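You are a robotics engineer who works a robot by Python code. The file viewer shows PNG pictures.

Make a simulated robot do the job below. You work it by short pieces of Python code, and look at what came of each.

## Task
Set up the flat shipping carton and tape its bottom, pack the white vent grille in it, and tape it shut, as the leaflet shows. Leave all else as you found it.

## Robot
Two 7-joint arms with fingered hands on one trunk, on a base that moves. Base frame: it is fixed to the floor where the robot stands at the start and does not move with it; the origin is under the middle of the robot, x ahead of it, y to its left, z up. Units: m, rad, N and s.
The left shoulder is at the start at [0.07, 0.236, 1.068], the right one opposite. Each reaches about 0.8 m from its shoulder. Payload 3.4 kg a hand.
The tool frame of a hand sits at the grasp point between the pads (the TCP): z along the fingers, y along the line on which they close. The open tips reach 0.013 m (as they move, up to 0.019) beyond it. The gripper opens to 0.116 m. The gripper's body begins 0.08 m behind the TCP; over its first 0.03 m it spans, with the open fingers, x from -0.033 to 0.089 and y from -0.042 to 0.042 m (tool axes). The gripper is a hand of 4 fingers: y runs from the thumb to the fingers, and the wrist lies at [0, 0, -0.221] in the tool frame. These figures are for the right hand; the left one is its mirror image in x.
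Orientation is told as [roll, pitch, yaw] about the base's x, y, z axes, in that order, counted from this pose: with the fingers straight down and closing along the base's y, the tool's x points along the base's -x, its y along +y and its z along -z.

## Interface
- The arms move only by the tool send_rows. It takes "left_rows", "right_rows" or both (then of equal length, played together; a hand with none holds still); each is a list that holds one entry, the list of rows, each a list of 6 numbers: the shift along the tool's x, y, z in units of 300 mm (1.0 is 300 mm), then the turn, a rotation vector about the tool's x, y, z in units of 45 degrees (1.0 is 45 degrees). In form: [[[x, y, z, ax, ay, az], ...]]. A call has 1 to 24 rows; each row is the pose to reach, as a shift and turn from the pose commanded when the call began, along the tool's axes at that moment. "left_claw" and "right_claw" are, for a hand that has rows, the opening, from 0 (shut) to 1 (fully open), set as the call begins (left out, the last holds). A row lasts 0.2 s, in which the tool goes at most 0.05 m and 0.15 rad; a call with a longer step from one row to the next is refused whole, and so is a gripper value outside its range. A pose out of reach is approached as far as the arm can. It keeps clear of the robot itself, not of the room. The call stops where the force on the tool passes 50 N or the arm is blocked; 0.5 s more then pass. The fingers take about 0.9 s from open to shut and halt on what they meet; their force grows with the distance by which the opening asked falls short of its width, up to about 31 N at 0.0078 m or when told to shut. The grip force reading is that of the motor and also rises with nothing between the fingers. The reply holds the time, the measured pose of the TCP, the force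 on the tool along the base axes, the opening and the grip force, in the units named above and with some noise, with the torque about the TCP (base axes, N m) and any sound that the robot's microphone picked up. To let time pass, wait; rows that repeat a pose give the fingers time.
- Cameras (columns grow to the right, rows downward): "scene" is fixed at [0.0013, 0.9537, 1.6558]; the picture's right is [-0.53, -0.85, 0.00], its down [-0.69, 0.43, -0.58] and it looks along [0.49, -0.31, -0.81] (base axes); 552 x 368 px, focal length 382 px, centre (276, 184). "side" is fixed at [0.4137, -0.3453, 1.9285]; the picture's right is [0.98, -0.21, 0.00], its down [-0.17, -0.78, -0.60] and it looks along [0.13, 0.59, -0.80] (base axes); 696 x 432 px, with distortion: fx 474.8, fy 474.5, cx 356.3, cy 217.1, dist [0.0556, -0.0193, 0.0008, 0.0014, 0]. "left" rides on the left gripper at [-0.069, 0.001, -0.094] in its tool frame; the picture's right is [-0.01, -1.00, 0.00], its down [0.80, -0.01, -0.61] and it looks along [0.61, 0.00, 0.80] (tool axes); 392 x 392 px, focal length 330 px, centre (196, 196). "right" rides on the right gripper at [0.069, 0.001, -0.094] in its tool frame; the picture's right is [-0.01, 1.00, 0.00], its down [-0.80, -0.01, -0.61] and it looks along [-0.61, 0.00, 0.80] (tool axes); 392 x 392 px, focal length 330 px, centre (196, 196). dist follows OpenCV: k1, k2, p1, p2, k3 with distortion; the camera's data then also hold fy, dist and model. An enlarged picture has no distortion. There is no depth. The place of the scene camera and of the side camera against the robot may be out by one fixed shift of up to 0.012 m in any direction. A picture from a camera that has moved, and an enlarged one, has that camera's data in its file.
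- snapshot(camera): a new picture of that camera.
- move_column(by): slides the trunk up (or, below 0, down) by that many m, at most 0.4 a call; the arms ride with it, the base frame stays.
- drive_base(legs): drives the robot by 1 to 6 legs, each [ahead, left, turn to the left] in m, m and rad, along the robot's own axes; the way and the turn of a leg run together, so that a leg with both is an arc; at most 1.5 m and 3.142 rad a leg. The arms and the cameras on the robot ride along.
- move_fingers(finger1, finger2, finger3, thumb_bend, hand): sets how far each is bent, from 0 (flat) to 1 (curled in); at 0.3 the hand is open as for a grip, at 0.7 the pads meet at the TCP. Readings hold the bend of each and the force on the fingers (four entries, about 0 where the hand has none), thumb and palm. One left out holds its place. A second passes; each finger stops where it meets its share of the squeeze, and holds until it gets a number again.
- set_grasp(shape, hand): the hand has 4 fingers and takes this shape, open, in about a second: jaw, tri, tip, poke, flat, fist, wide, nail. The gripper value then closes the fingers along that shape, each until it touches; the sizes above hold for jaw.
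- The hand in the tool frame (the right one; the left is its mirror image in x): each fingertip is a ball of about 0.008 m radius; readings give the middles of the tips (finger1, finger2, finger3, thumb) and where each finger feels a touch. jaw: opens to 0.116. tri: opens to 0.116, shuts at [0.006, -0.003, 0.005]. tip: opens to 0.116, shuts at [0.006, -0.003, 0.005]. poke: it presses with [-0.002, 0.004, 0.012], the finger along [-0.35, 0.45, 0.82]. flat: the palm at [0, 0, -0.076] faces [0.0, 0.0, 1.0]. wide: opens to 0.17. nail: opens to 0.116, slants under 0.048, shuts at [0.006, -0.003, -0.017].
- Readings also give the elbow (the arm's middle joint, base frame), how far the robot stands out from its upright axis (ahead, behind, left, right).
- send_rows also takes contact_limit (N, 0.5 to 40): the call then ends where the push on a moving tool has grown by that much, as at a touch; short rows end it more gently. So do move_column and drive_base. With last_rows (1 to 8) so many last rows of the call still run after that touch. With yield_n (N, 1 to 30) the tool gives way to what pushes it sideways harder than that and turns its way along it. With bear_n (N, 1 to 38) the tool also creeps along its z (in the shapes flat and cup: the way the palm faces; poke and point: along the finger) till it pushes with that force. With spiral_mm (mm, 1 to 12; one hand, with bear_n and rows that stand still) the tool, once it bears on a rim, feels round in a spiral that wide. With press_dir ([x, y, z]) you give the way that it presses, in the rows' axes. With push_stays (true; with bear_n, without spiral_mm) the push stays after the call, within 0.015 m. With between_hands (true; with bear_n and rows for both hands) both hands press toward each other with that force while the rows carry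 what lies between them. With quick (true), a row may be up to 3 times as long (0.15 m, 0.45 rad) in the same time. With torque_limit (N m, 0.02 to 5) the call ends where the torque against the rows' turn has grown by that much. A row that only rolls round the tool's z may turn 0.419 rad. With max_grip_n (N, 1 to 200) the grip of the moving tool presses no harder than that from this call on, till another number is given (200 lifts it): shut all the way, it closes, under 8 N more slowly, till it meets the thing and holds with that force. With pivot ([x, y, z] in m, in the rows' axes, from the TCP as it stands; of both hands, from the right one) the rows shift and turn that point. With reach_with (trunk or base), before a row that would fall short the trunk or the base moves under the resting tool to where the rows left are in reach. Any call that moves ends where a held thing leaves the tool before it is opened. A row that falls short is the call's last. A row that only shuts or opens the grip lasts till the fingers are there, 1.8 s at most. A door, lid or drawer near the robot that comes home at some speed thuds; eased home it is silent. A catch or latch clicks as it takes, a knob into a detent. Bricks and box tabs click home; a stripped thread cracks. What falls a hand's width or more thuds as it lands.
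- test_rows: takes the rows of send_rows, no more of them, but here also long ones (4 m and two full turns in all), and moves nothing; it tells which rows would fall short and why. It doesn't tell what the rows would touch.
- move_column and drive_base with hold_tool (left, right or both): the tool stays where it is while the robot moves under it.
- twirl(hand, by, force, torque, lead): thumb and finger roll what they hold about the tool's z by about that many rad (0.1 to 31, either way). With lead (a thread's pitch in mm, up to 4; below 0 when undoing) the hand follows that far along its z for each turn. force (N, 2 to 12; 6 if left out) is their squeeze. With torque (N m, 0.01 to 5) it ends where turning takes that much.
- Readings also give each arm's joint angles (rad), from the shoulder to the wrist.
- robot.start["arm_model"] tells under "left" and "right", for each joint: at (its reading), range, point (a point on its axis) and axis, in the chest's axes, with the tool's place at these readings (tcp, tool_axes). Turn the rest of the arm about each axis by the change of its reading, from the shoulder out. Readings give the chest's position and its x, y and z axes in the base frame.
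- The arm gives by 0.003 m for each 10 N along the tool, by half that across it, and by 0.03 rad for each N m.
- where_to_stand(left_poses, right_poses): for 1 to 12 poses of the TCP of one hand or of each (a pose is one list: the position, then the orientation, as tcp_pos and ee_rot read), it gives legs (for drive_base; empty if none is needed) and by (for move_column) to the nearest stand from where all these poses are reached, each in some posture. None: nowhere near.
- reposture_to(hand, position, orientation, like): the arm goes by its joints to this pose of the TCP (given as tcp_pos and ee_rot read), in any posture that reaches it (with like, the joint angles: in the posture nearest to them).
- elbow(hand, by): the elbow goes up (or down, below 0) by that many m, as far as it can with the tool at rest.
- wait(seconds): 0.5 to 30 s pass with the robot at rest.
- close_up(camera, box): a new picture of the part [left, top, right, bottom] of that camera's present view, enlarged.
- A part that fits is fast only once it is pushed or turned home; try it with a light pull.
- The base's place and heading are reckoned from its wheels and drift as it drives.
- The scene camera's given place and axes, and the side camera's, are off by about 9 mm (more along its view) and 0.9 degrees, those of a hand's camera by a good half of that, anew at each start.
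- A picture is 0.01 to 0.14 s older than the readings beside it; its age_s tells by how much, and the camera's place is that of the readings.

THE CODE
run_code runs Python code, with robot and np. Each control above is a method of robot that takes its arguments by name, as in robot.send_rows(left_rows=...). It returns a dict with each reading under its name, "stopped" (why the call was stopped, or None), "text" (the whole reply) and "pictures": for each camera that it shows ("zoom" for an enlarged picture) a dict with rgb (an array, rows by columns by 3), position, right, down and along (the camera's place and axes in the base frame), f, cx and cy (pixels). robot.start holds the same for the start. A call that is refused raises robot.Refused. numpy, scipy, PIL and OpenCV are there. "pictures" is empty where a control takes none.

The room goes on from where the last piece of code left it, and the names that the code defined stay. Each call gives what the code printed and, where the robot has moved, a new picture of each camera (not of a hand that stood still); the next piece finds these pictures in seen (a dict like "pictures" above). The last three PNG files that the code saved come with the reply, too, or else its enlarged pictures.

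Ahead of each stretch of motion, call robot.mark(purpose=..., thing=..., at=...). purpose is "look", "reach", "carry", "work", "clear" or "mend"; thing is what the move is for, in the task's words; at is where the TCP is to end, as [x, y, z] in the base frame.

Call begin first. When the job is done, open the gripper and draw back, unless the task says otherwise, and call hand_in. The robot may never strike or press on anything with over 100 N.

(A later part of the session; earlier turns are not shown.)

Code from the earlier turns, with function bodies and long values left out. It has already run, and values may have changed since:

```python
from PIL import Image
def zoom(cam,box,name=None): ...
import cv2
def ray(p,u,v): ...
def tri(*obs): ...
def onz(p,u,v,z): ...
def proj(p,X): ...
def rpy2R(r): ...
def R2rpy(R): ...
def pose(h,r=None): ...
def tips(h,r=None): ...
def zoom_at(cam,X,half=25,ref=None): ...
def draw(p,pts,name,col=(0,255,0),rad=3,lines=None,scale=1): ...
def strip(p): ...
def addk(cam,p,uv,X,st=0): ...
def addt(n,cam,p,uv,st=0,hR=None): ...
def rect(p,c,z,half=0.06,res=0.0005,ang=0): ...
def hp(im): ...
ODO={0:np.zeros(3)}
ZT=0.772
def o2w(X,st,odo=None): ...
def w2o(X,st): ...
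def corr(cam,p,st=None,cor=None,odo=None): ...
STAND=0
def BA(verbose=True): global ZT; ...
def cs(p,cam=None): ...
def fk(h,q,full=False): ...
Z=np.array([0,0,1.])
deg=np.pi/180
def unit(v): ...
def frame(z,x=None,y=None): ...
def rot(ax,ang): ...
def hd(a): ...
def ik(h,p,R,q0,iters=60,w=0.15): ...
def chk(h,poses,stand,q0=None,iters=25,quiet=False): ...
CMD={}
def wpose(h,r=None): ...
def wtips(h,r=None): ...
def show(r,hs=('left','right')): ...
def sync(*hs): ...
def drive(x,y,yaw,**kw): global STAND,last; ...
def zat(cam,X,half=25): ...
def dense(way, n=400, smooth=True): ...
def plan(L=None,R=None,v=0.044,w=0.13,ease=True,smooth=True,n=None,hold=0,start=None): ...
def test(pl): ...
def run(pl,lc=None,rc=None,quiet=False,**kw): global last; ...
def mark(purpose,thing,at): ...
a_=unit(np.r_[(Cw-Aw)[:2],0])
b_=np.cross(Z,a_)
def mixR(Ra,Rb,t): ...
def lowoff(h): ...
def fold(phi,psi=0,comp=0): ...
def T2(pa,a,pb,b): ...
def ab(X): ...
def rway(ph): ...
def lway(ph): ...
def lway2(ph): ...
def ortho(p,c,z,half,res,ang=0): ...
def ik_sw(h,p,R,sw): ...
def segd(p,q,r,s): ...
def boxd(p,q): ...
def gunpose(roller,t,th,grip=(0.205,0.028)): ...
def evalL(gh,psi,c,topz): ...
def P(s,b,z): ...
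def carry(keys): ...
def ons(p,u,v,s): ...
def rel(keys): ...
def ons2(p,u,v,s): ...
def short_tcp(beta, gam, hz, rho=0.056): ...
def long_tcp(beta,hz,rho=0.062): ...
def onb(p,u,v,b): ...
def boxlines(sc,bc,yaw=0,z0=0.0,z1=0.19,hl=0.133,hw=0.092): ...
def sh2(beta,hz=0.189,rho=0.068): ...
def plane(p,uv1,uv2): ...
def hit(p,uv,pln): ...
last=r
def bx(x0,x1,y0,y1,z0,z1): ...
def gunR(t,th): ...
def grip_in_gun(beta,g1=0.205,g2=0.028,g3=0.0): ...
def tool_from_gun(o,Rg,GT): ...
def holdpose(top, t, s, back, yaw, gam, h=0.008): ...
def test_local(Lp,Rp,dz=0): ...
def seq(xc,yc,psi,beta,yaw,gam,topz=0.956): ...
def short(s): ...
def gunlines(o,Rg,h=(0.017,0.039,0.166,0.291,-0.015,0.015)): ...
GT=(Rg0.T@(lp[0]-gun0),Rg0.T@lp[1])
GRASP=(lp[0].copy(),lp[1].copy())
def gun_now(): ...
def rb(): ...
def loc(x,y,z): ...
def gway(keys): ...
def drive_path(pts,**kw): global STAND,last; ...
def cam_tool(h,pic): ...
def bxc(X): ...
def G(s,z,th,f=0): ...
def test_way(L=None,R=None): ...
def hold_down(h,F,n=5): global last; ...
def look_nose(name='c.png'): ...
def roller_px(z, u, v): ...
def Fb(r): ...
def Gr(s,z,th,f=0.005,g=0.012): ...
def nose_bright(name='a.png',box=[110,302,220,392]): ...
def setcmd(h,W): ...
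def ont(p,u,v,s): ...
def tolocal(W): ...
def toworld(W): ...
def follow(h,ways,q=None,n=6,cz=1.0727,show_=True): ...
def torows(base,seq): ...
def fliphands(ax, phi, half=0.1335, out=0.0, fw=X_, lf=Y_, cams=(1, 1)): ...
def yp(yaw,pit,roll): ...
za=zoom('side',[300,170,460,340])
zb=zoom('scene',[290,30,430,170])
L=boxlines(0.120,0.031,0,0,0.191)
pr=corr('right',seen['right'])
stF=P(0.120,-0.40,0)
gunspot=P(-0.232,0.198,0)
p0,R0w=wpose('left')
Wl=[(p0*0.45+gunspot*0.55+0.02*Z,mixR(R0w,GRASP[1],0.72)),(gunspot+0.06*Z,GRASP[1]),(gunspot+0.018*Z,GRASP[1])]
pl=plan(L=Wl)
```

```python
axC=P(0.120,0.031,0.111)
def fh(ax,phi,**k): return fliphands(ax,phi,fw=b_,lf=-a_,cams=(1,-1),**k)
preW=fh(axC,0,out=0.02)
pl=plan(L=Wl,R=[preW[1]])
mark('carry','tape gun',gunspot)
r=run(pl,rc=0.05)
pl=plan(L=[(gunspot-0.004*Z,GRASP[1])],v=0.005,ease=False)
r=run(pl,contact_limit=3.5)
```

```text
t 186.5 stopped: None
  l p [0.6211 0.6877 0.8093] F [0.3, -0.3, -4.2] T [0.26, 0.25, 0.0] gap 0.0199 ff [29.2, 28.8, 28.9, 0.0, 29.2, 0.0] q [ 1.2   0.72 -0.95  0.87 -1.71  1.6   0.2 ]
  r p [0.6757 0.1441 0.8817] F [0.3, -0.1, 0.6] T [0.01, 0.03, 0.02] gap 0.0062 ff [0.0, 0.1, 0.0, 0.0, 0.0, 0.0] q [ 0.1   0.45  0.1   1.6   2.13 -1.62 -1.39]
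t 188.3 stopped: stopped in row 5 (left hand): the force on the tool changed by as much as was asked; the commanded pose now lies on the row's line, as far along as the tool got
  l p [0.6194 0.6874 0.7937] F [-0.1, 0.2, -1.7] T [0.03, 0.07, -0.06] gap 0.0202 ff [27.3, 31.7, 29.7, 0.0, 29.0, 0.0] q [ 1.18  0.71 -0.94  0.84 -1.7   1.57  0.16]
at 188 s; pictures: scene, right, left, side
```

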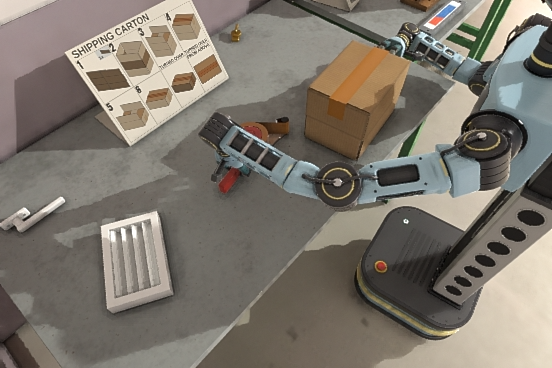

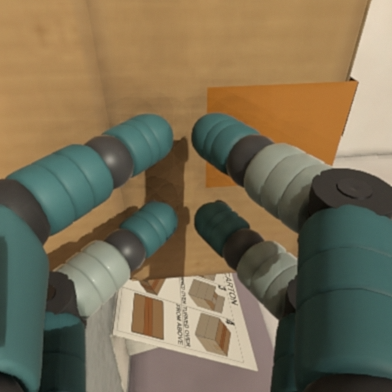

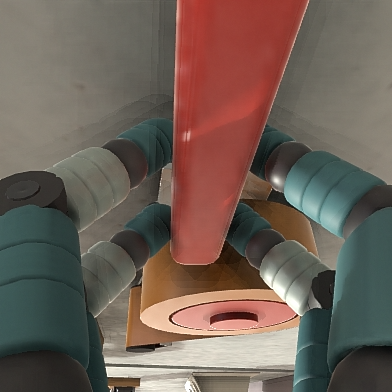

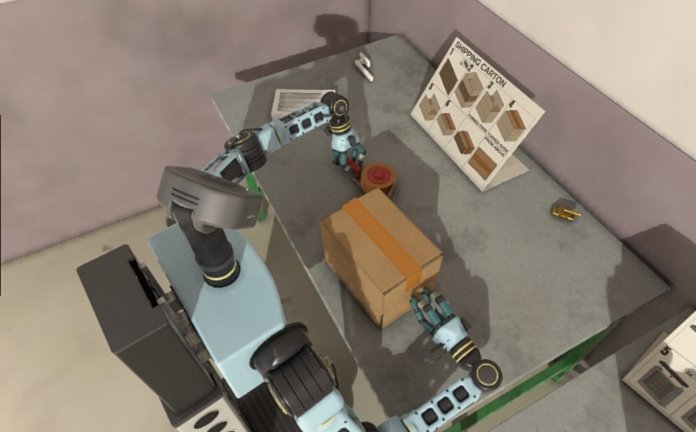

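```python
def handpts(h,p,R,claw=0.05):
    sg=-1 if h=='left' else 1;y=0.008+0.058*claw
    pts={'tip':[(i*0.027,j*(y+0.008),0.013) for i in(-1,1) for j in(-1,1)],
         'knuckle':[(i*0.03,j*max(0.048,0.04+0.036*claw),-0.039) for i in(-1,1) for j in(-1,1)],
         'cam':[(sg*0.089,j*0.02,z) for j in(-1,1) for z in(-0.08,-0.115)],
         'box':[(-sg*0.057,j*0.02,z) for j in(-1,1) for z in(-0.09,-0.13)],
         'wrist':[(0.06*i,0.06*j,-0.221) for i,j in((1,0),(-1,0),(0,1),(0,-1))]}
    return {k:p+np.array(v)@R.T for k,v in pts.items()}
def W_(pr): return o2w(pr[0],STAND),rot(Z,ODO[STAND][2])@pr[1]
GLAY=(wpose('left')[0]-0.0025*Z,GRASP[1])
Wl=[(GLAY[0]+0.05*Z,GRASP[1]),(P(-0.15,0.12,0.135),mixR(GRASP[1],preW[0][1],0.45)),(P(-0.075,0.045,0.128),mixR(GRASP[1],preW[0][1],0.9)),fh(axC,0,out=0.012)[0]]
st={'left':(w2o(GLAY[0],STAND),rot(Z,-ODO[STAND][2])@GLAY[1]),'right':CMD['right']}
pl=plan(L=Wl,R=[fh(axC,0,out=0.012)[1]],start=st)
for pr in pl['left']:
    p,R=W_(pr);H=handpts('left',p,R,0.45)
    print(ab(p).round(3),{k:(ab(v[v[:,2].argmin()]).round(2)).tolist() for k,v in H.items() if k in('cam','tip','wrist')})
keys=[(0.111,0),(0.15,10),(0.175,45),(0.165,90),(0.155,135),(0.12,172),(0.078,180)]
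print(test_way(L=Wl+[fh(P(0.12,0.031,z),ph)[0] for z,ph in keys],R=[fh(axC,0,out=0.012)[1]]*4+[fh(P(0.12,0.031,z),ph)[1] for z,ph in keys]))
```

```text
[-0.231  0.196  0.056] {'tip': [-0.26, 0.23, 0.04], 'cam': [-0.34, 0.2, 0.1], 'wrist': [-0.36, 0.18, 0.25]}
[-0.231  0.196  0.085] {'tip': [-0.25, 0.15, 0.06], 'cam': [-0.34, 0.16, 0.13], 'wrist': [-0.36, 0.17, 0.27]}
[-0.225  0.191  0.094] {'tip': [-0.24, 0.15, 0.07], 'cam': [-0.34, 0.16, 0.13], 'wrist': [-0.37, 0.16, 0.27]}
[-0.216  0.182  0.103] {'tip': [-0.23, 0.15, 0.07], 'cam': [-0.33, 0.16, 0.13], 'wrist': [-0.37, 0.15, 0.27]}
[-0.203  0.17   0.113] {'tip': [-0.22, 0.14, 0.08], 'cam': [-0.32, 0.15, 0.13], 'wrist': [-0.37, 0.13, 0.26]}
[-0.188  0.156  0.122] {'tip': [-0.21, 0.13, 0.08], 'cam': [-0.31, 0.14, 0.13], 'wrist': [-0.37, 0.11, 0.26]}
[-0.173  0.142  0.129] {'tip': [-0.19, 0.12, 0.09], 'cam': [-0.29, 0.13, 0.13], 'wrist': [-0.36, 0.1, 0.25]}
[-0.159  0.128  0.134] {'tip': [-0.17, 0.11, 0.09], 'cam': [-0.28, 0.13, 0.12], 'wrist': [-0.32, 0.01, 0.24]}
[-0.147  0.117  0.135] {'tip': [-0.16, 0.11, 0.09], 'cam': [-0.27, 0.13, 0.12], 'wrist': [-0.33, -0.0, 0.22]}
[-0.136  0.105  0.135] {'tip': [-0.15, 0.1, 0.08], 'cam': [-0.25, 0.12, 0.11], 'wrist': [-0.33, -0.01, 0.19]}
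[-0.124  0.092  0.134] {'tip': [-0.13, 0.09, 0.08], 'cam': [-0.24, 0.12, 0.11], 'wrist': [-0.32, -0.01, 0.17]}
[-0.112  0.08   0.133] {'tip': [-0.12, 0.08, 0.08], 'cam': [-0.22, 0.12, 0.1], 'wrist': [-0.32, -0.01, 0.15]}
[-0.101  0.067  0.131] {'tip': [-0.1, 0.08, 0.08], 'cam': [-0.21, 0.12, 0.1], 'wrist': [-0.32, -0.01, 0.13]}
[-0.091  0.057  0.13 ] {'tip': [-0.09, 0.07, 0.08], 'cam': [-0.19, 0.12, 0.1], 'wrist': [-0.31, -0.01, 0.1]}
[-0.082  0.049  0.129] {'tip': [-0.07, 0.07, 0.08], 'cam': [-0.18, 0.12, 0.1], 'wrist': [-0.3, 0.0, 0.08]}
[-0.071  0.043  0.127] {'tip': [-0.06, 0.07, 0.08], 'cam': [-0.19, 0.12, 0.09], 'wrist': [-0.29, 0.01, 0.07]}
[-0.045  0.032  0.123] {'tip': [-0.03, 0.06, 0.08], 'cam': [-0.16, 0.12, 0.09], 'wrist': [-0.26, 0.02, 0.05]}
[-0.04   0.031  0.121] {'tip': [-0.02, 0.06, 0.08], 'cam': [-0.15, 0.12, 0.09], 'wrist': [-0.25, 0.03, 0.04]}
every row is in reach
at 188 s; pictures: scene, side
```

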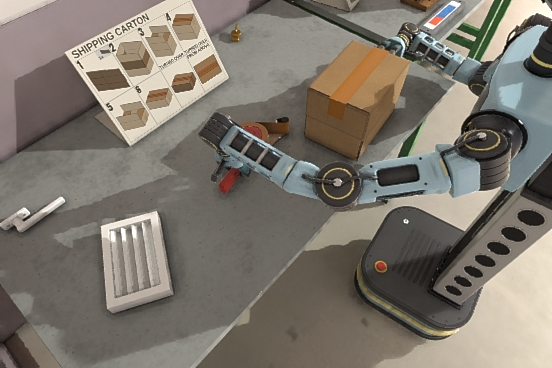

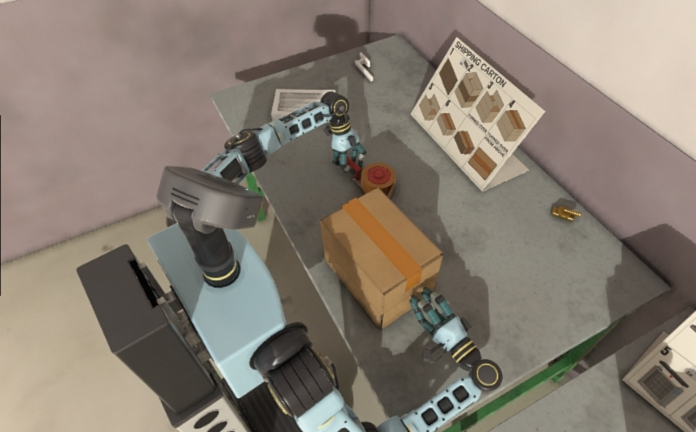

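```python
mark('clear','tape gun',GLAY[0]+0.055*Z)
def rows_w(Ws): return [(w2o(p,STAND),rot(Z,-ODO[STAND][2])@R) for p,R in Ws]
r=run({'left':rows_w([GLAY]*3+[(GLAY[0]+0.02*Z,GLAY[1]),(GLAY[0]+0.055*Z,GLAY[1])])},lc=0.45)
picgun=(corr('left',r['pictures']['left']) if 'left' in r['pictures'] else None)
tg=fh(axC,0,out=0.006)
mark('reach','shipping carton',tg[0][0])
r=run(plan(L=Wl[1:-1]+[tg[0]],R=[tg[1]]),lc=0.05)
```

```text
t 190.0 stopped: None
  l p [0.6193 0.6867 0.8444] F [0.1, 0.3, -0.3] T [0.0, 0.03, 0.01] gap 0.0522 ff [0.1, 0.0, 0.1, 0.0, 0.0, 0.0] q [ 1.26  0.74 -0.95  0.9  -1.71  1.67  0.23]
t 194.0 stopped: None
  l p [0.5454 0.4389 0.8801] F [-0.6, -0.7, 0.0] T [-0.02, 0.03, -0.01] gap 0.006 ff [0.1, 0.0, 0.0, 0.1, 0.1, 0.0] q [ 0.18  0.83 -0.34  1.64 -0.62  1.3  -1.62]
  r p [0.6678 0.1572 0.8822] F [-0.1, 0.2, 0.5] T [-0.01, -0.05, 0.02] gap 0.0062 ff [0.0, 0.0, 0.0, 0.0, 0.0, 0.1] q [ 0.1   0.43  0.08  1.63  2.11 -1.59 -1.38]
at 194 s; pictures: scene, right, left, side
```

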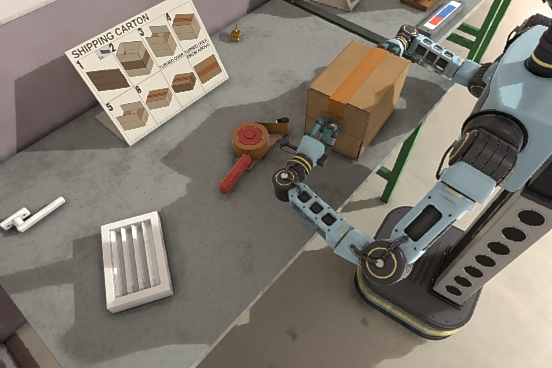

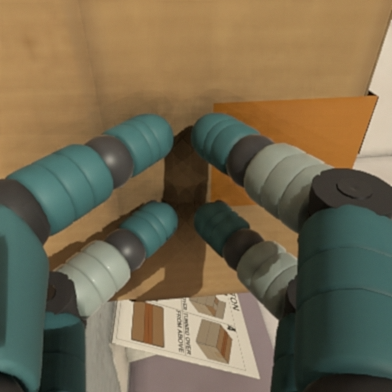

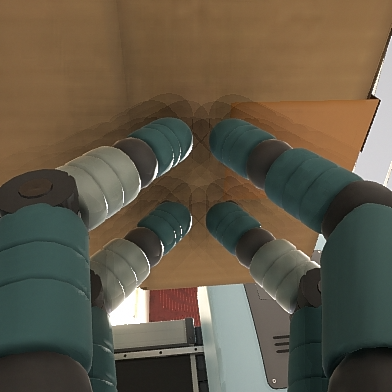

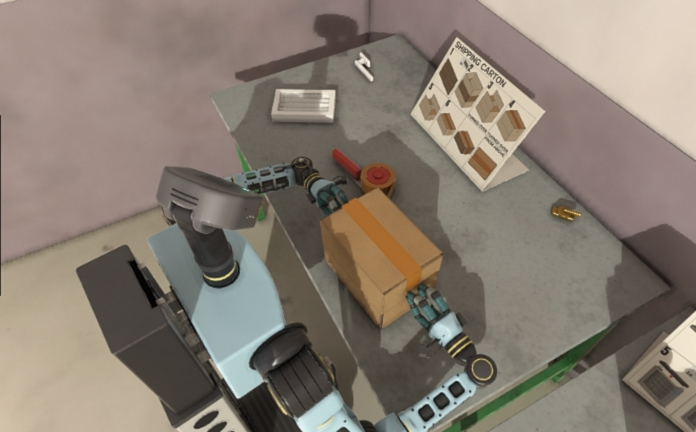

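```python
def piv():
    mid=(wtips('left').mean(0)+wtips('right').mean(0))/2
    return mid
def carry2(axs,phis,ax0,F=7,**kw):
    # rows shift and turn the point ax0 (world); phis are turns (deg) about the left axis from now
    global last
    a={}
    for h in('left','right'):
        p,R=wpose(h)
        a[h+'_rows']=[[[float(x) for x in np.r_[R.T@(c-ax0)/0.3,R.T@(-a_)*ph/45]] for c,ph in zip(axs,phis)]]
    p,R=wpose('right')
    r=robot.send_rows(**a,bear_n=F,between_hands=True,pivot=[float(x) for x in R.T@(ax0-p)],**kw);last=r;sync();show(r);return r
mark('work','shipping carton',wpose('left')[0]+0.006*a_)
r=carry2([axC]*7,[0]*7,axC)
print(ab(wtips('left')[0]),ab(wpose('left')[0]),ab(wpose('right')[0]),r['left_touch'],r['right_touch'])
```

```text
t 196.0 stopped: None
  l p [0.5485 0.4342 0.8798] F [-2.8, 7.6, -0.5] T [0.08, 0.02, 0.08] gap 0.0061 ff [6.1, 1.9, 0.0, 0.0, 0.0, 0.0] q [ 0.18  0.83 -0.35  1.65 -0.64  1.28 -1.62]
  r p [0.6673 0.162  0.8818] F [2.7, -8.0, -0.3] T [-0.11, 0.02, 0.02] gap 0.0054 ff [0.1, 0.0, 4.1, 0.0, 3.8, 0.0] q [ 0.1   0.43  0.07  1.64  2.1  -1.58 -1.38]
[-0.0231  0.0488  0.1107] [-0.0276  0.0299  0.1203] [0.2694 0.0298 0.1223] [[-0.02, 0.01, 0.013], [0.0173, 0.0112, 0.0136], None, None] [None, None, [-0.0151, -0.0111, 0.0139], [0.021, -0.0111, 0.0137]]
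at 196 s; pictures: scene, right, left, side
```

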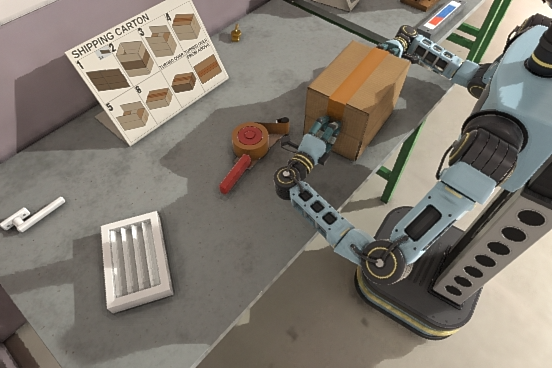

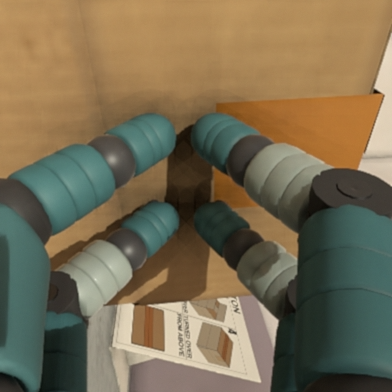

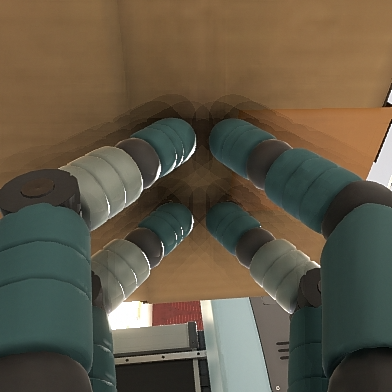

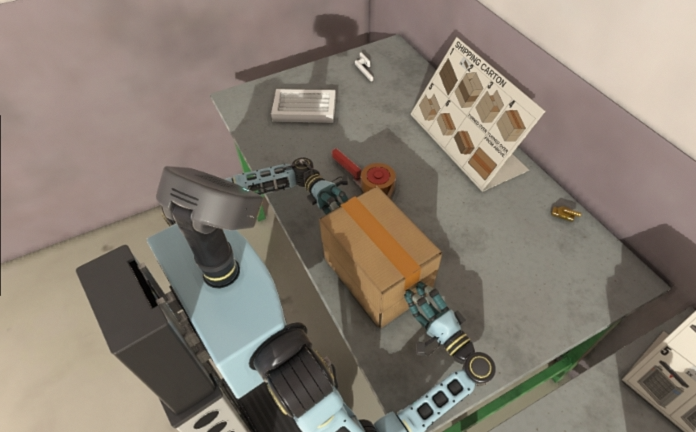

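```python
def contact_mid():
    l=wtips('left')[[0,1]].mean(0);r_=wtips('right')[[2,3]].mean(0);return (l+r_)/2
ax0=contact_mid();print(ab(ax0))
dz=[0.008,0.022,0.037,0.05,0.058,0.063,0.065,0.065,0.065,0.064,0.062,0.060,0.058,0.056,0.055]
ph=[0,0,3,9,16,24,32,40,48,56,64,72,80,86,90]
mark('carry','shipping carton',P(-0.028,0.031,0.07))
r=carry2([ax0+z*Z for z in dz],ph,ax0)
print(ab(contact_mid()))
```

```text
[0.1204 0.0297 0.1118]
t 199.6 stopped: None
  l p [0.5565 0.4372 0.9281] F [-3.6, 7.2, -0.4] T [0.06, 0.05, -0.1] gap 0.0061 ff [5.3, 2.2, 0.0, 0.0, 0.0, 0.0] q [ 0.38  1.16 -0.61  1.84 -0.38  1.01 -0.09]
  r p [0.6762 0.166  0.9266] F [3.9, -5.7, -0.1] T [0.08, 0.04, 0.12] gap 0.006 ff [0.0, 0.0, 0.9, 0.0, 6.4, 0.1] q [ 0.1   0.74 -0.06  1.83  2.26 -1.25  0.26]
[0.1214 0.029  0.1679]
at 200 s; pictures: scene, right, left, side
```

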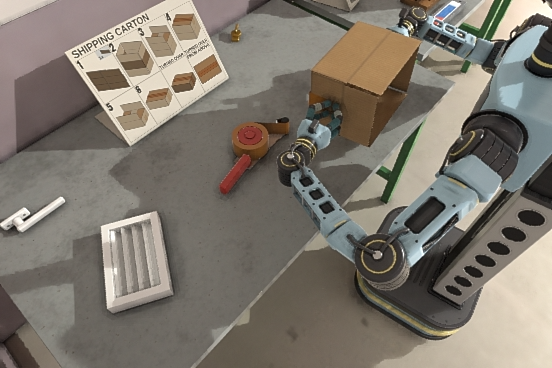

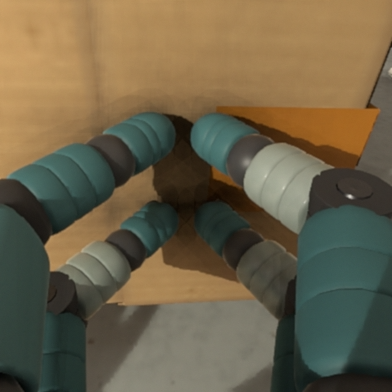

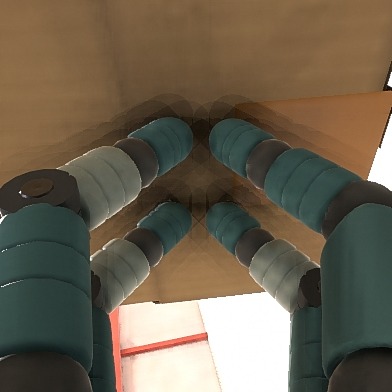

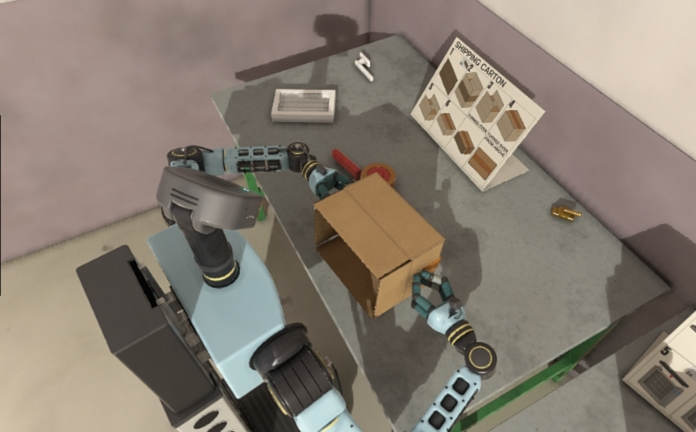

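```python
def onwall(h,pic,uv,s):
    o,d=ray(corr(h,pic),*uv);t=((P(s,0,0)-o)@a_)/(d@a_);return ab(o+t*d)
c=ab(contact_mid())
for h,s,uvs in(('right',c[0]+0.1335,((218,107),(378,109))),('left',c[0]-0.1335,((230,104),(391,91)))):
    A,B=[onwall(h,seen[h],uv,s) for uv in uvs];d=B-A;print(h,A,B,'phi',np.degrees(np.arctan2(d[1],d[2])))
def cartonlines(c,phi,d=0.08,H=0.191):
    Rf=rot(-a_,phi*deg);cs_=[i*0.1335*a_+j*0.092*b_ for i,j in((-1,-1),(1,-1),(1,1),(-1,1),(-1,-1))]
    f=lambda x,z:c+Rf@(x+z*Z)
    return [[f(x,d) for x in cs_],[f(x,d-H) for x in cs_]]+[[f(x,d),f(x,d-H)] for x in cs_[:4]]
za=zoom('side',[290,160,470,330]);zb=zoom('scene',[290,10,440,160])
L=cartonlines(contact_mid(),85.5)
draw(cs(za),None,'z1.png',lines=L);draw(cs(zb),None,'z2.png',lines=L)
```

```text
right [0.2549 0.0533 0.1922] [0.2549 0.1114 0.1885] phi 93.59916697923077
left [-0.0121  0.0501  0.1417] [-0.0121  0.1091  0.1383] phi 93.31931051771613
at 200 s; pictures: z1.png, z2.png
```

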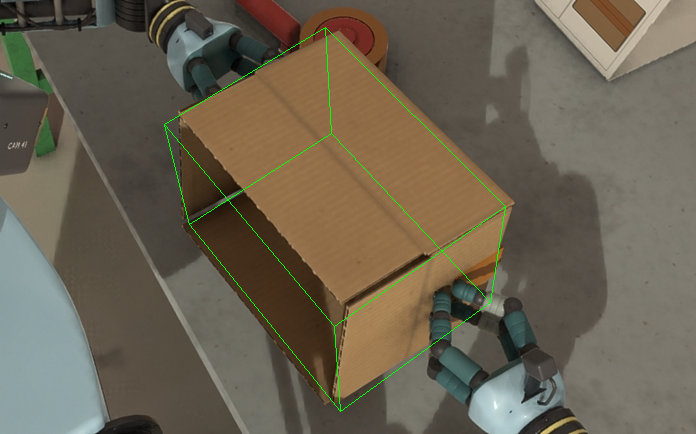

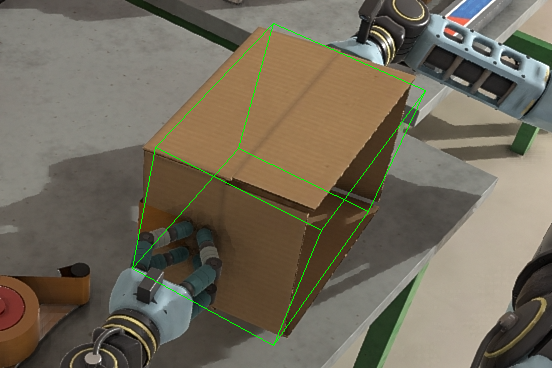

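```python
ax0=contact_mid()
tgt=P(0.120,0.031,0.103)
ph=[4,12,20,28,36,44,52,60,68,75,81,84,84.5]
fr=[0,0.01,0.03,0.06,0.1,0.16,0.24,0.35,0.5,0.66,0.82,0.94,1]
for f,p_ in zip(fr,ph):
    L=cartonlines(ax0+(tgt-ax0)*f,93.5+p_);print('%.3f'%(np.vstack([np.array(l) for l in L])[:,2].min()-ZT),end=' ')
r=carry2([ax0+(tgt-ax0)*f for f in fr],ph,ax0)
print(ab(contact_mid()))
```

```text
0.066 0.057 0.050 0.044 0.040 0.036 0.034 0.033 0.030 0.028 0.026 0.023 0.020 t 202.8 stopped: None
  l p [0.55   0.4362 0.8529] F [-3.2, 6.1, -0.7] T [-0.04, -0.05, -0.05] gap 0.0061 ff [4.0, 2.7, 0.0, 0.1, 0.1, 0.0] q [ 0.6   1.12 -0.98  1.65 -0.35  1.1   1.2 ]
  r p [0.6689 0.1647 0.85  ] F [3.6, -5.5, -0.8] T [0.06, 0.03, -0.11] gap 0.0062 ff [0.0, 0.0, 0.5, 0.0, 6.5, 0.0] q [ 0.22  0.92 -0.4   1.67  2.4  -1.23  1.46]
[0.1193 0.0311 0.1022]
at 203 s; pictures: scene, right, left, side
```

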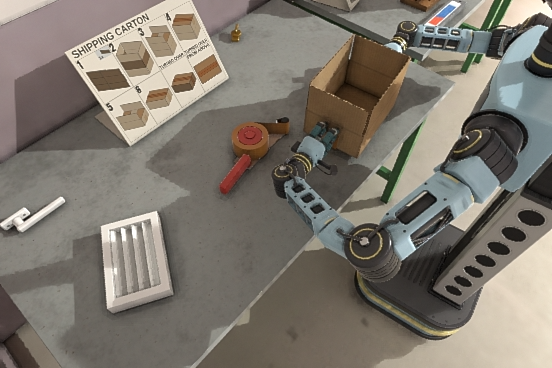

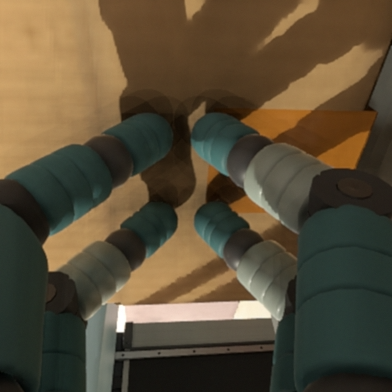

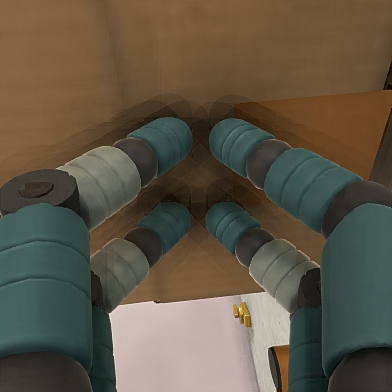

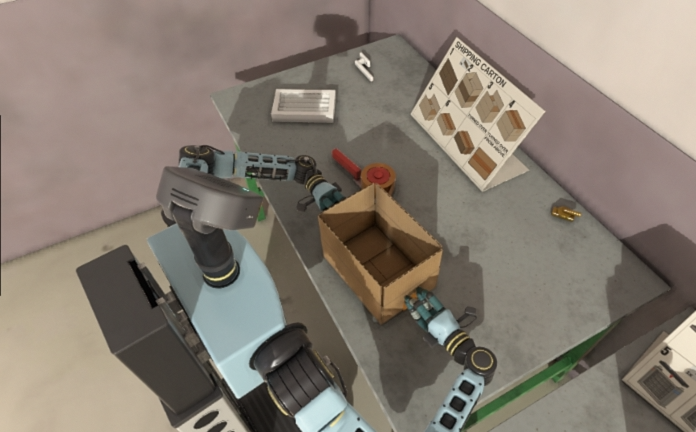

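```python
c=ab(contact_mid())
for h,s,uvs in(('right',c[0]+0.1335,((218,110),(375,111))),('left',c[0]-0.1335,((233,104),(391,90)))):
    A,B=[onwall(h,seen[h],uv,s) for uv in uvs];d=B-A;print(h,A,B,'phi',np.degrees(np.arctan2(d[1],d[2])))
za=zoom('side',[290,160,470,330]);zb=zoom('scene',[290,10,440,170])
L=cartonlines(contact_mid(),179)
draw(cs(za),None,'z1.png',lines=L);draw(cs(zb),None,'z2.png',lines=L)
```

```text
right [0.2528 0.057  0.0798] [0.2528 0.0594 0.0215] phi 177.70217610451027
left [-0.0142  0.0067  0.0744] [-0.0142  0.0081  0.0186] phi 178.6022623748309
at 203 s; pictures: z1.png, z2.png
```

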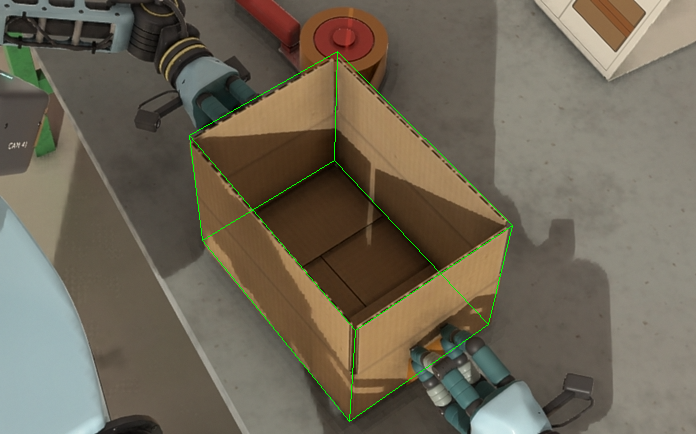

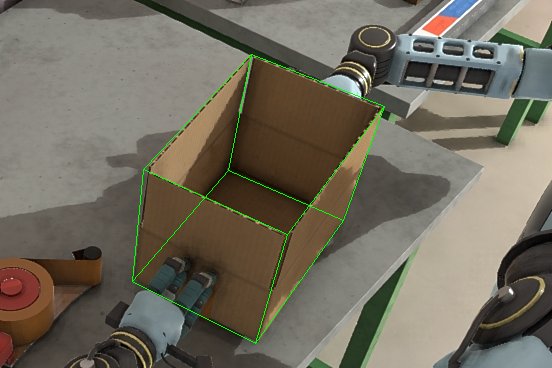

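```python
ax0=contact_mid()
dz=[0.006,0.012,0.017,0.020,0.022,0.023]
r=carry2([ax0-z*Z for z in dz],[0.5,1.1,1.6,1.6,1.6,1.6],ax0)
print(ab(contact_mid()))
zoom('scene',[85,200,190,320],'z1.png');zoom('side',[262,80,345,130],'z2.png')
```

```text
t 204.7 stopped: None
  l p [0.5496 0.4368 0.8312] F [-3.9, 8.9, 4.4] T [-0.2, 0.0, -0.18] gap 0.0062 ff [9.9, 0.0, 0.0, 0.0, 0.0, 0.1] q [ 0.58  1.08 -1.    1.59 -0.36  1.13  1.18]
  r p [0.6695 0.1626 0.8294] F [4.4, -10.1, 2.5] T [0.19, 0.04, -0.21] gap 0.0049 ff [0.1, 0.0, 0.0, 0.0, 10.4, 0.1] q [ 0.22  0.88 -0.43  1.61  2.39 -1.26  1.43]
[0.1201 0.0307 0.0827]
at 205 s; pictures: scene, right, left, side, z1.png, z2.png
```

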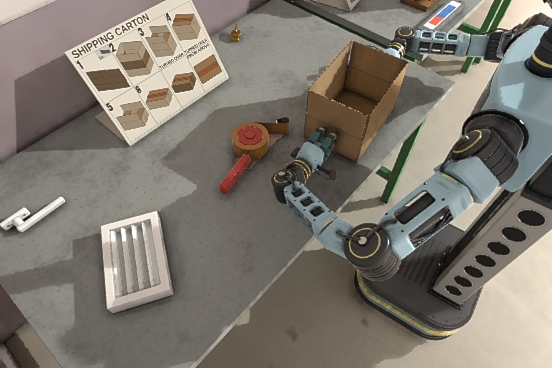

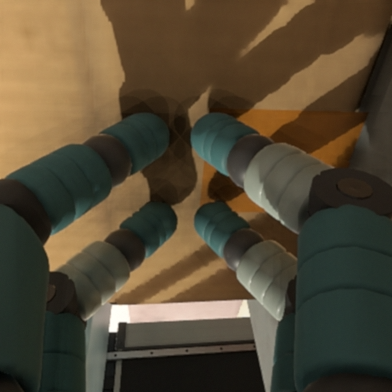

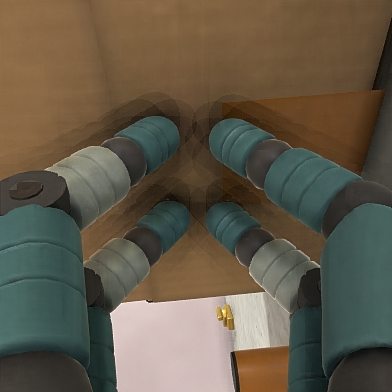

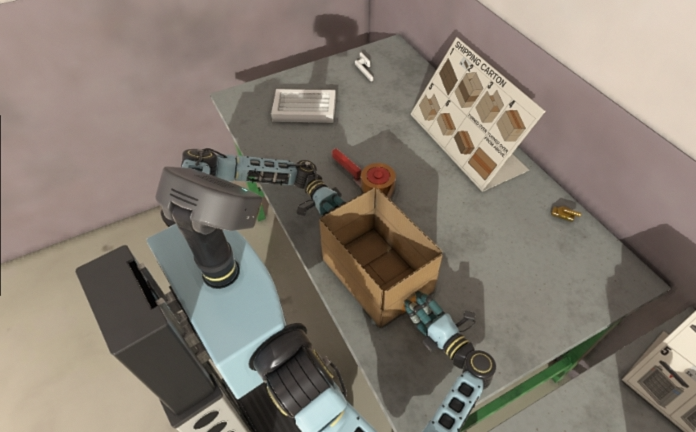

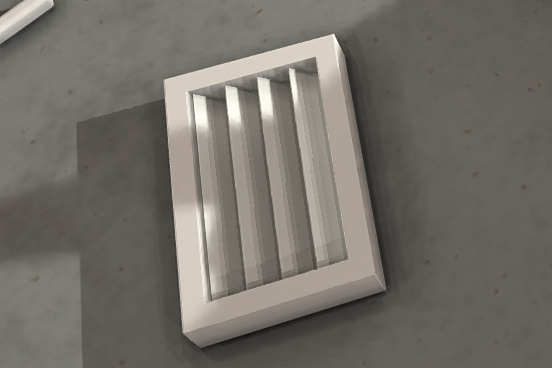

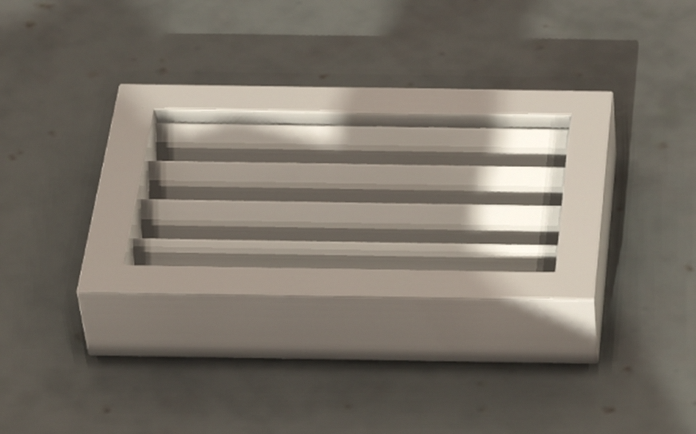

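```python
def Rp(h,pitch,cam):
    sg=1 if h=='left' else -1
    return frame(sg*a_*np.cos(pitch*deg)-Z*np.sin(pitch*deg),x=-sg*cam*b_)
gc=np.array([[0.639,1.077],[0.605,0.943],[0.394,0.995],[0.427,1.130]]).mean(0);gC=np.r_[gc,ZT]
gu,gv=hd(-13.8),hd(76.2)
Rgr=frame(-Z,x=gu)
stG=P(-0.125,-0.295,0);shift=stG-P(0.1187,-0.4014,0)
hover=gC-0.022*gv+0.125*Z
pl_,Rl_=wpose('left');pr_,Rr_=wpose('right')
Wl=[(pl_-0.035*a_+0.01*Z,Rl_),(P(-0.17,0.06,0.13),mixR(Rl_,Rgr,0.5)),(hover-shift,Rgr)]
Wr=[(pr_+0.03*a_+0.008*Z,Rr_),(P(0.305,0.025,0.16),mixR(Rr_,Rp('right',50,1),0.55)),(P(0.315,0.018,0.24),Rp('right',50,1))]
pl=plan(L=Wl,R=Wr);test(pl)
for pr in pl['left']:
    p,R=W_(pr);H=handpts('left',p,R,0.9)
    print(ab(p).round(3),{k:(ab(v[v[:,2].argmin()]).round(2)).tolist() for k,v in H.items() if k in('cam','tip','wrist')})
inC=P(0.12,0.031-0.02,0.03);Rin=frame(-Z,x=a_)
print(test_way(L=Wl+[(hover-shift-0.11*Z,Rgr),(hover-shift+0.1*Z,Rgr),(inC+0.2*Z,Rin),(inC,Rin)]))
```

```text
rows 15 | every row is in reach
left fingertips at the last pose, as now bent (base frame): [[0.488, 0.734, 0.877], [0.526, 0.729, 0.878], [0.531, 0.751, 0.878], [0.494, 0.759, 0.879]]
right fingertips at the last pose, as now bent (base frame): [[0.694, 0.122, 0.988], [0.659, 0.107, 0.988], [0.653, 0.121, 1.003], [0.686, 0.138, 1.002]]
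[-0.045  0.03   0.076] {'tip': [-0.04, 0.01, 0.01], 'cam': [-0.13, -0.06, 0.06], 'wrist': [-0.27, 0.03, 0.03]}
[-0.069  0.033  0.084] {'tip': [-0.07, 0.01, 0.01], 'cam': [-0.15, -0.05, 0.07], 'wrist': [-0.3, 0.04, 0.05]}
[-0.081  0.035  0.091] {'tip': [-0.09, 0.02, 0.02], 'cam': [-0.17, -0.05, 0.08], 'wrist': [-0.31, 0.05, 0.09]}
[-0.096  0.038  0.1  ] {'tip': [-0.11, 0.02, 0.03], 'cam': [-0.19, -0.04, 0.1], 'wrist': [-0.32, 0.06, 0.12]}
[-0.113  0.043  0.111] {'tip': [-0.13, 0.03, 0.04], 'cam': [-0.21, -0.03, 0.12], 'wrist': [-0.33, 0.08, 0.16]}
[-0.131  0.048  0.12 ] {'tip': [-0.16, 0.04, 0.05], 'cam': [-0.23, -0.02, 0.13], 'wrist': [-0.35, 0.09, 0.19]}
[-0.151  0.054  0.127] {'tip': [-0.19, 0.05, 0.06], 'cam': [-0.25, -0.02, 0.15], 'wrist': [-0.35, 0.1, 0.23]}
[-0.171  0.06   0.13 ] {'tip': [-0.22, 0.06, 0.07], 'cam': [-0.27, -0.01, 0.16], 'wrist': [-0.36, 0.11, 0.25]}
[-0.191  0.067  0.13 ] {'tip': [-0.24, 0.07, 0.08], 'cam': [-0.29, 0.0, 0.17], 'wrist': [-0.36, 0.12, 0.27]}
[-0.214  0.075  0.13 ] {'tip': [-0.27, 0.08, 0.08], 'cam': [-0.31, 0.01, 0.18], 'wrist': [-0.37, 0.13, 0.29]}
[-0.237  0.084  0.129] {'tip': [-0.3, 0.09, 0.09], 'cam': [-0.33, 0.02, 0.19], 'wrist': [-0.37, 0.13, 0.31]}
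[-0.263  0.094  0.129] {'tip': [-0.33, 0.11, 0.1], 'cam': [-0.35, 0.03, 0.19], 'wrist': [-0.37, 0.14, 0.32]}
[-0.29   0.105  0.128] {'tip': [-0.36, 0.12, 0.1], 'cam': [-0.37, 0.05, 0.2], 'wrist': [-0.37, 0.15, 0.34]}
[-0.318  0.116  0.126] {'tip': [-0.39, 0.13, 0.11], 'cam': [-0.39, 0.06, 0.2], 'wrist': [-0.38, 0.16, 0.34]}
[-0.331  0.122  0.125] {'tip': [-0.4, 0.14, 0.11], 'cam': [-0.4, 0.06, 0.2], 'wrist': [-0.29, 0.17, 0.35]}
every row is in reach
at 205 s; pictures: scene, side
```

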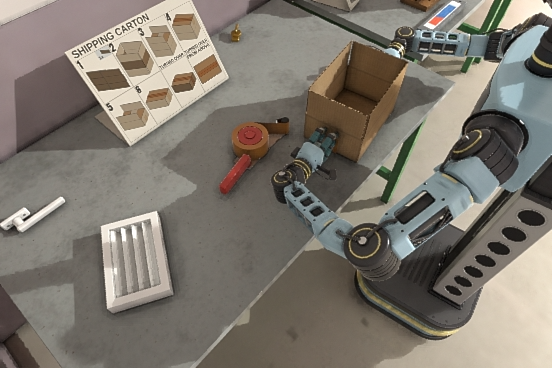

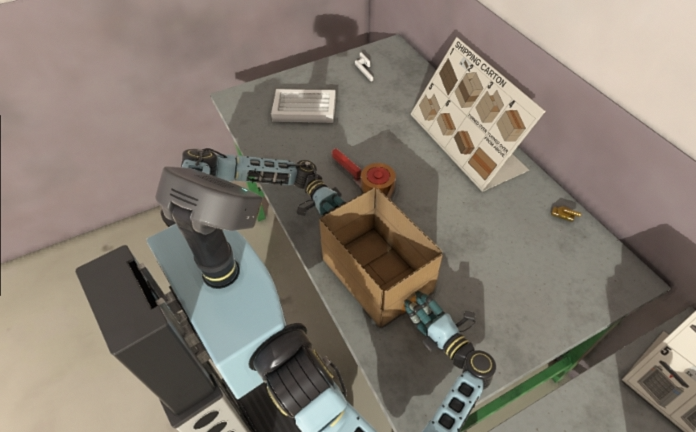

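```python
mark('clear','shipping carton',Wl[0][0])
r=run({'left':rows_w([(pl_-0.008*a_,Rl_),(pl_-0.03*a_+0.006*Z,Rl_)]),'right':rows_w([(pr_+0.008*a_,Rr_),(pr_+0.027*a_+0.006*Z,Rr_)])})
mark('reach','white vent grille',hover)
r=run(plan(L=Wl[1:],R=Wr[1:]),lc=0.85)
print(ab(wtips('right')[0]),ab(wtips('right')[2]),r['right_elbow'])
```

```text
t 206.5 stopped: None
  l p [0.5413 0.4609 0.8345] F [-0.1, 0.5, 0.0] T [0.03, 0.0, 0.01] gap 0.0066 ff [0.0, 0.0, 0.1, 0.0, 0.0, 0.0] q [ 0.57  1.12 -0.98  1.56 -0.34  1.19  1.17]
  r p [0.6771 0.1413 0.8352] F [-0.1, 0.3, 0.2] T [0.01, 0.01, 0.03] gap 0.0057 ff [0.1, 0.0, 0.1, 0.1, 0.0, 0.0] q [ 0.21  0.92 -0.39  1.59  2.42 -1.31  1.43]
t 209.9 stopped: None
  l p [0.5107 0.7453 0.8833] F [0.1, 0.3, 0.9] T [0.03, 0.01, -0.02] gap 0.0993 ff [0.0, 0.0, 0.1, 0.0, 0.0, 0.0] q [ 1.34  1.08 -1.12  1.3  -1.75  1.78  1.09]
  r p [0.6735 0.1199 1.0007] F [0.5, 0.5, 0.7] T [0.03, 0.0, -0.02] gap 0.0058 ff [0.0, 0.0, 0.1, 0.0, 0.1, 0.0] q [ 0.96  1.11 -0.51  1.94  2.01 -1.64  2.4 ]
[0.316  0.0373 0.2307] [ 0.2995 -0.0002  0.2451] [0.5843, -0.2297, 1.0152]
at 210 s; pictures: scene, right, left, side
```

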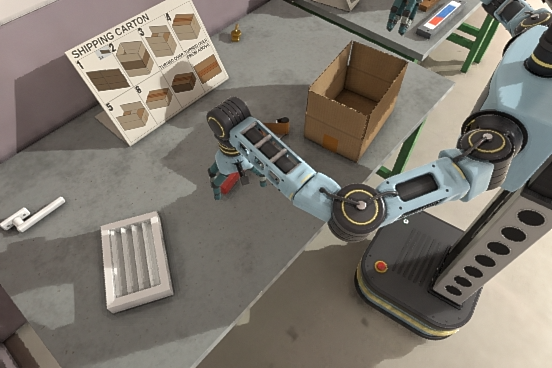

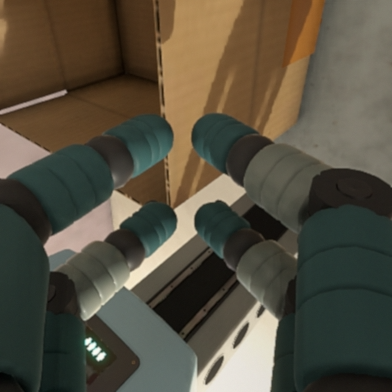

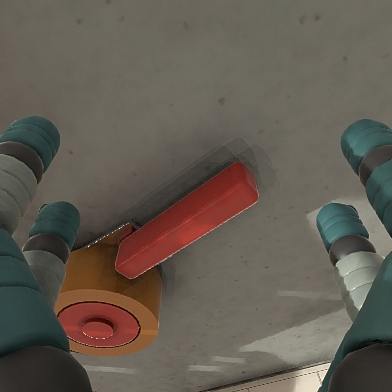

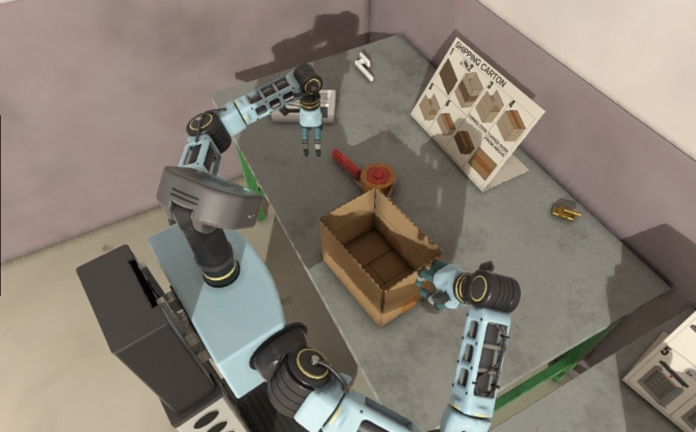

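```python
picgun2=corr('left',seen['left']);picR=corr('right',seen['right'])
r=drive(stG[0],stG[1],23.6)
picg1=corr('left',r['pictures']['left'])
Image.fromarray(cv2.resize(picg1['rgb'],None,fx=2.5,fy=2.5,interpolation=cv2.INTER_CUBIC)).save('z1.png')
```

```text
t 212.2 stopped: None
  l p [0.5166 1.0141 0.8826] F [-0.8, -0.3, 0.3] T [0.0, 0.05, 0.01] gap 0.0993 ff [0.0, 0.0, 0.0, 0.0, 0.0, 0.1] q [ 1.34  1.08 -1.12  1.3  -1.75  1.78  1.09]
  r p [0.6738 0.3855 0.9993] F [-0.2, 0.1, -0.1] T [-0.05, 0.0, -0.05] gap 0.0058 ff [0.0, 0.1, 0.1, 0.0, 0.0, 0.1] q [ 0.96  1.11 -0.51  1.94  2.01 -1.64  2.4 ]
[0.2101, 0.392, 0.412]
Traceback (most recent call last):
  File "code122", line 3, in <module>
    picg1=corr('left',r['pictures']['left'])
                      ~~~~~~~~~~~~~^^^^^^^^
KeyError: 'left'
at 212 s; pictures: scene, right, left, side
```

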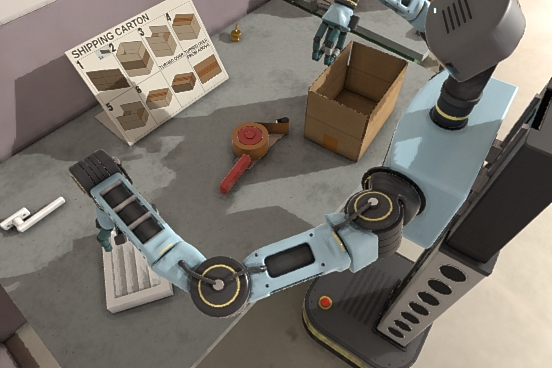

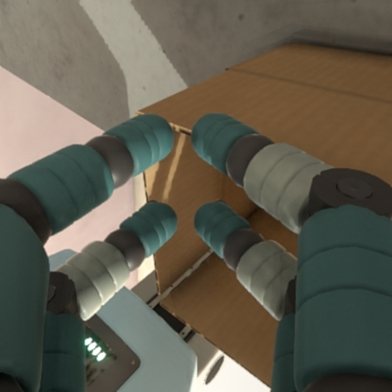

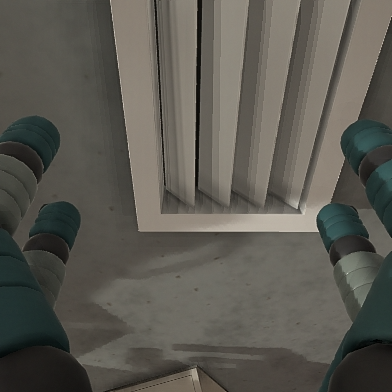

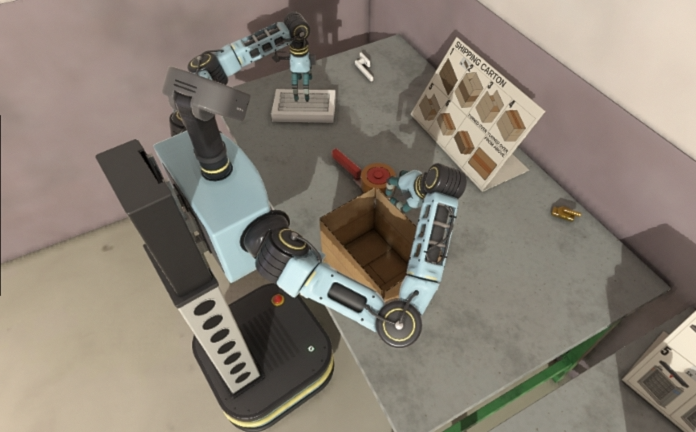

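```python
picg1=corr('left',seen['left'])
zg=corr('left',zoom('left',[130,140,320,240],'z1.png'))
im=zg['rgb'].astype(float);lo,hi=np.percentile(im,1),np.percentile(im,99.5)
im=np.clip((im-lo)/(hi-lo),0,1)*255
Image.fromarray(cv2.resize(im.astype(np.uint8),None,fx=2.5,fy=2.5,interpolation=cv2.INTER_CUBIC)).save('z1.png');print(zg['rgb'].shape)
def uvz(X): d=X-gC;return np.array([d@gu,d@gv,d[2]])
print('cam',uvz(picg1['position']))
for uv in((138,231),(161,213),(305,213),(110,0),(151,0),(354,0)):
    print(uv,uvz(onz(picg1,*uv,ZT+0.036)))
```

```text
(392, 392, 3)
cam [-0.0653 -0.0242  0.2173]
(138, 231) [ 0.1046 -0.064   0.036 ]
(161, 213) [ 0.0871 -0.0459  0.036 ]
(305, 213) [0.087  0.0575 0.036 ]
(110, 0) [-0.0446 -0.0629  0.036 ]
(151, 0) [-0.0447 -0.0435  0.036 ]
(354, 0) [-0.0455  0.0532  0.036 ]
at 212 s; pictures: z1.png
```

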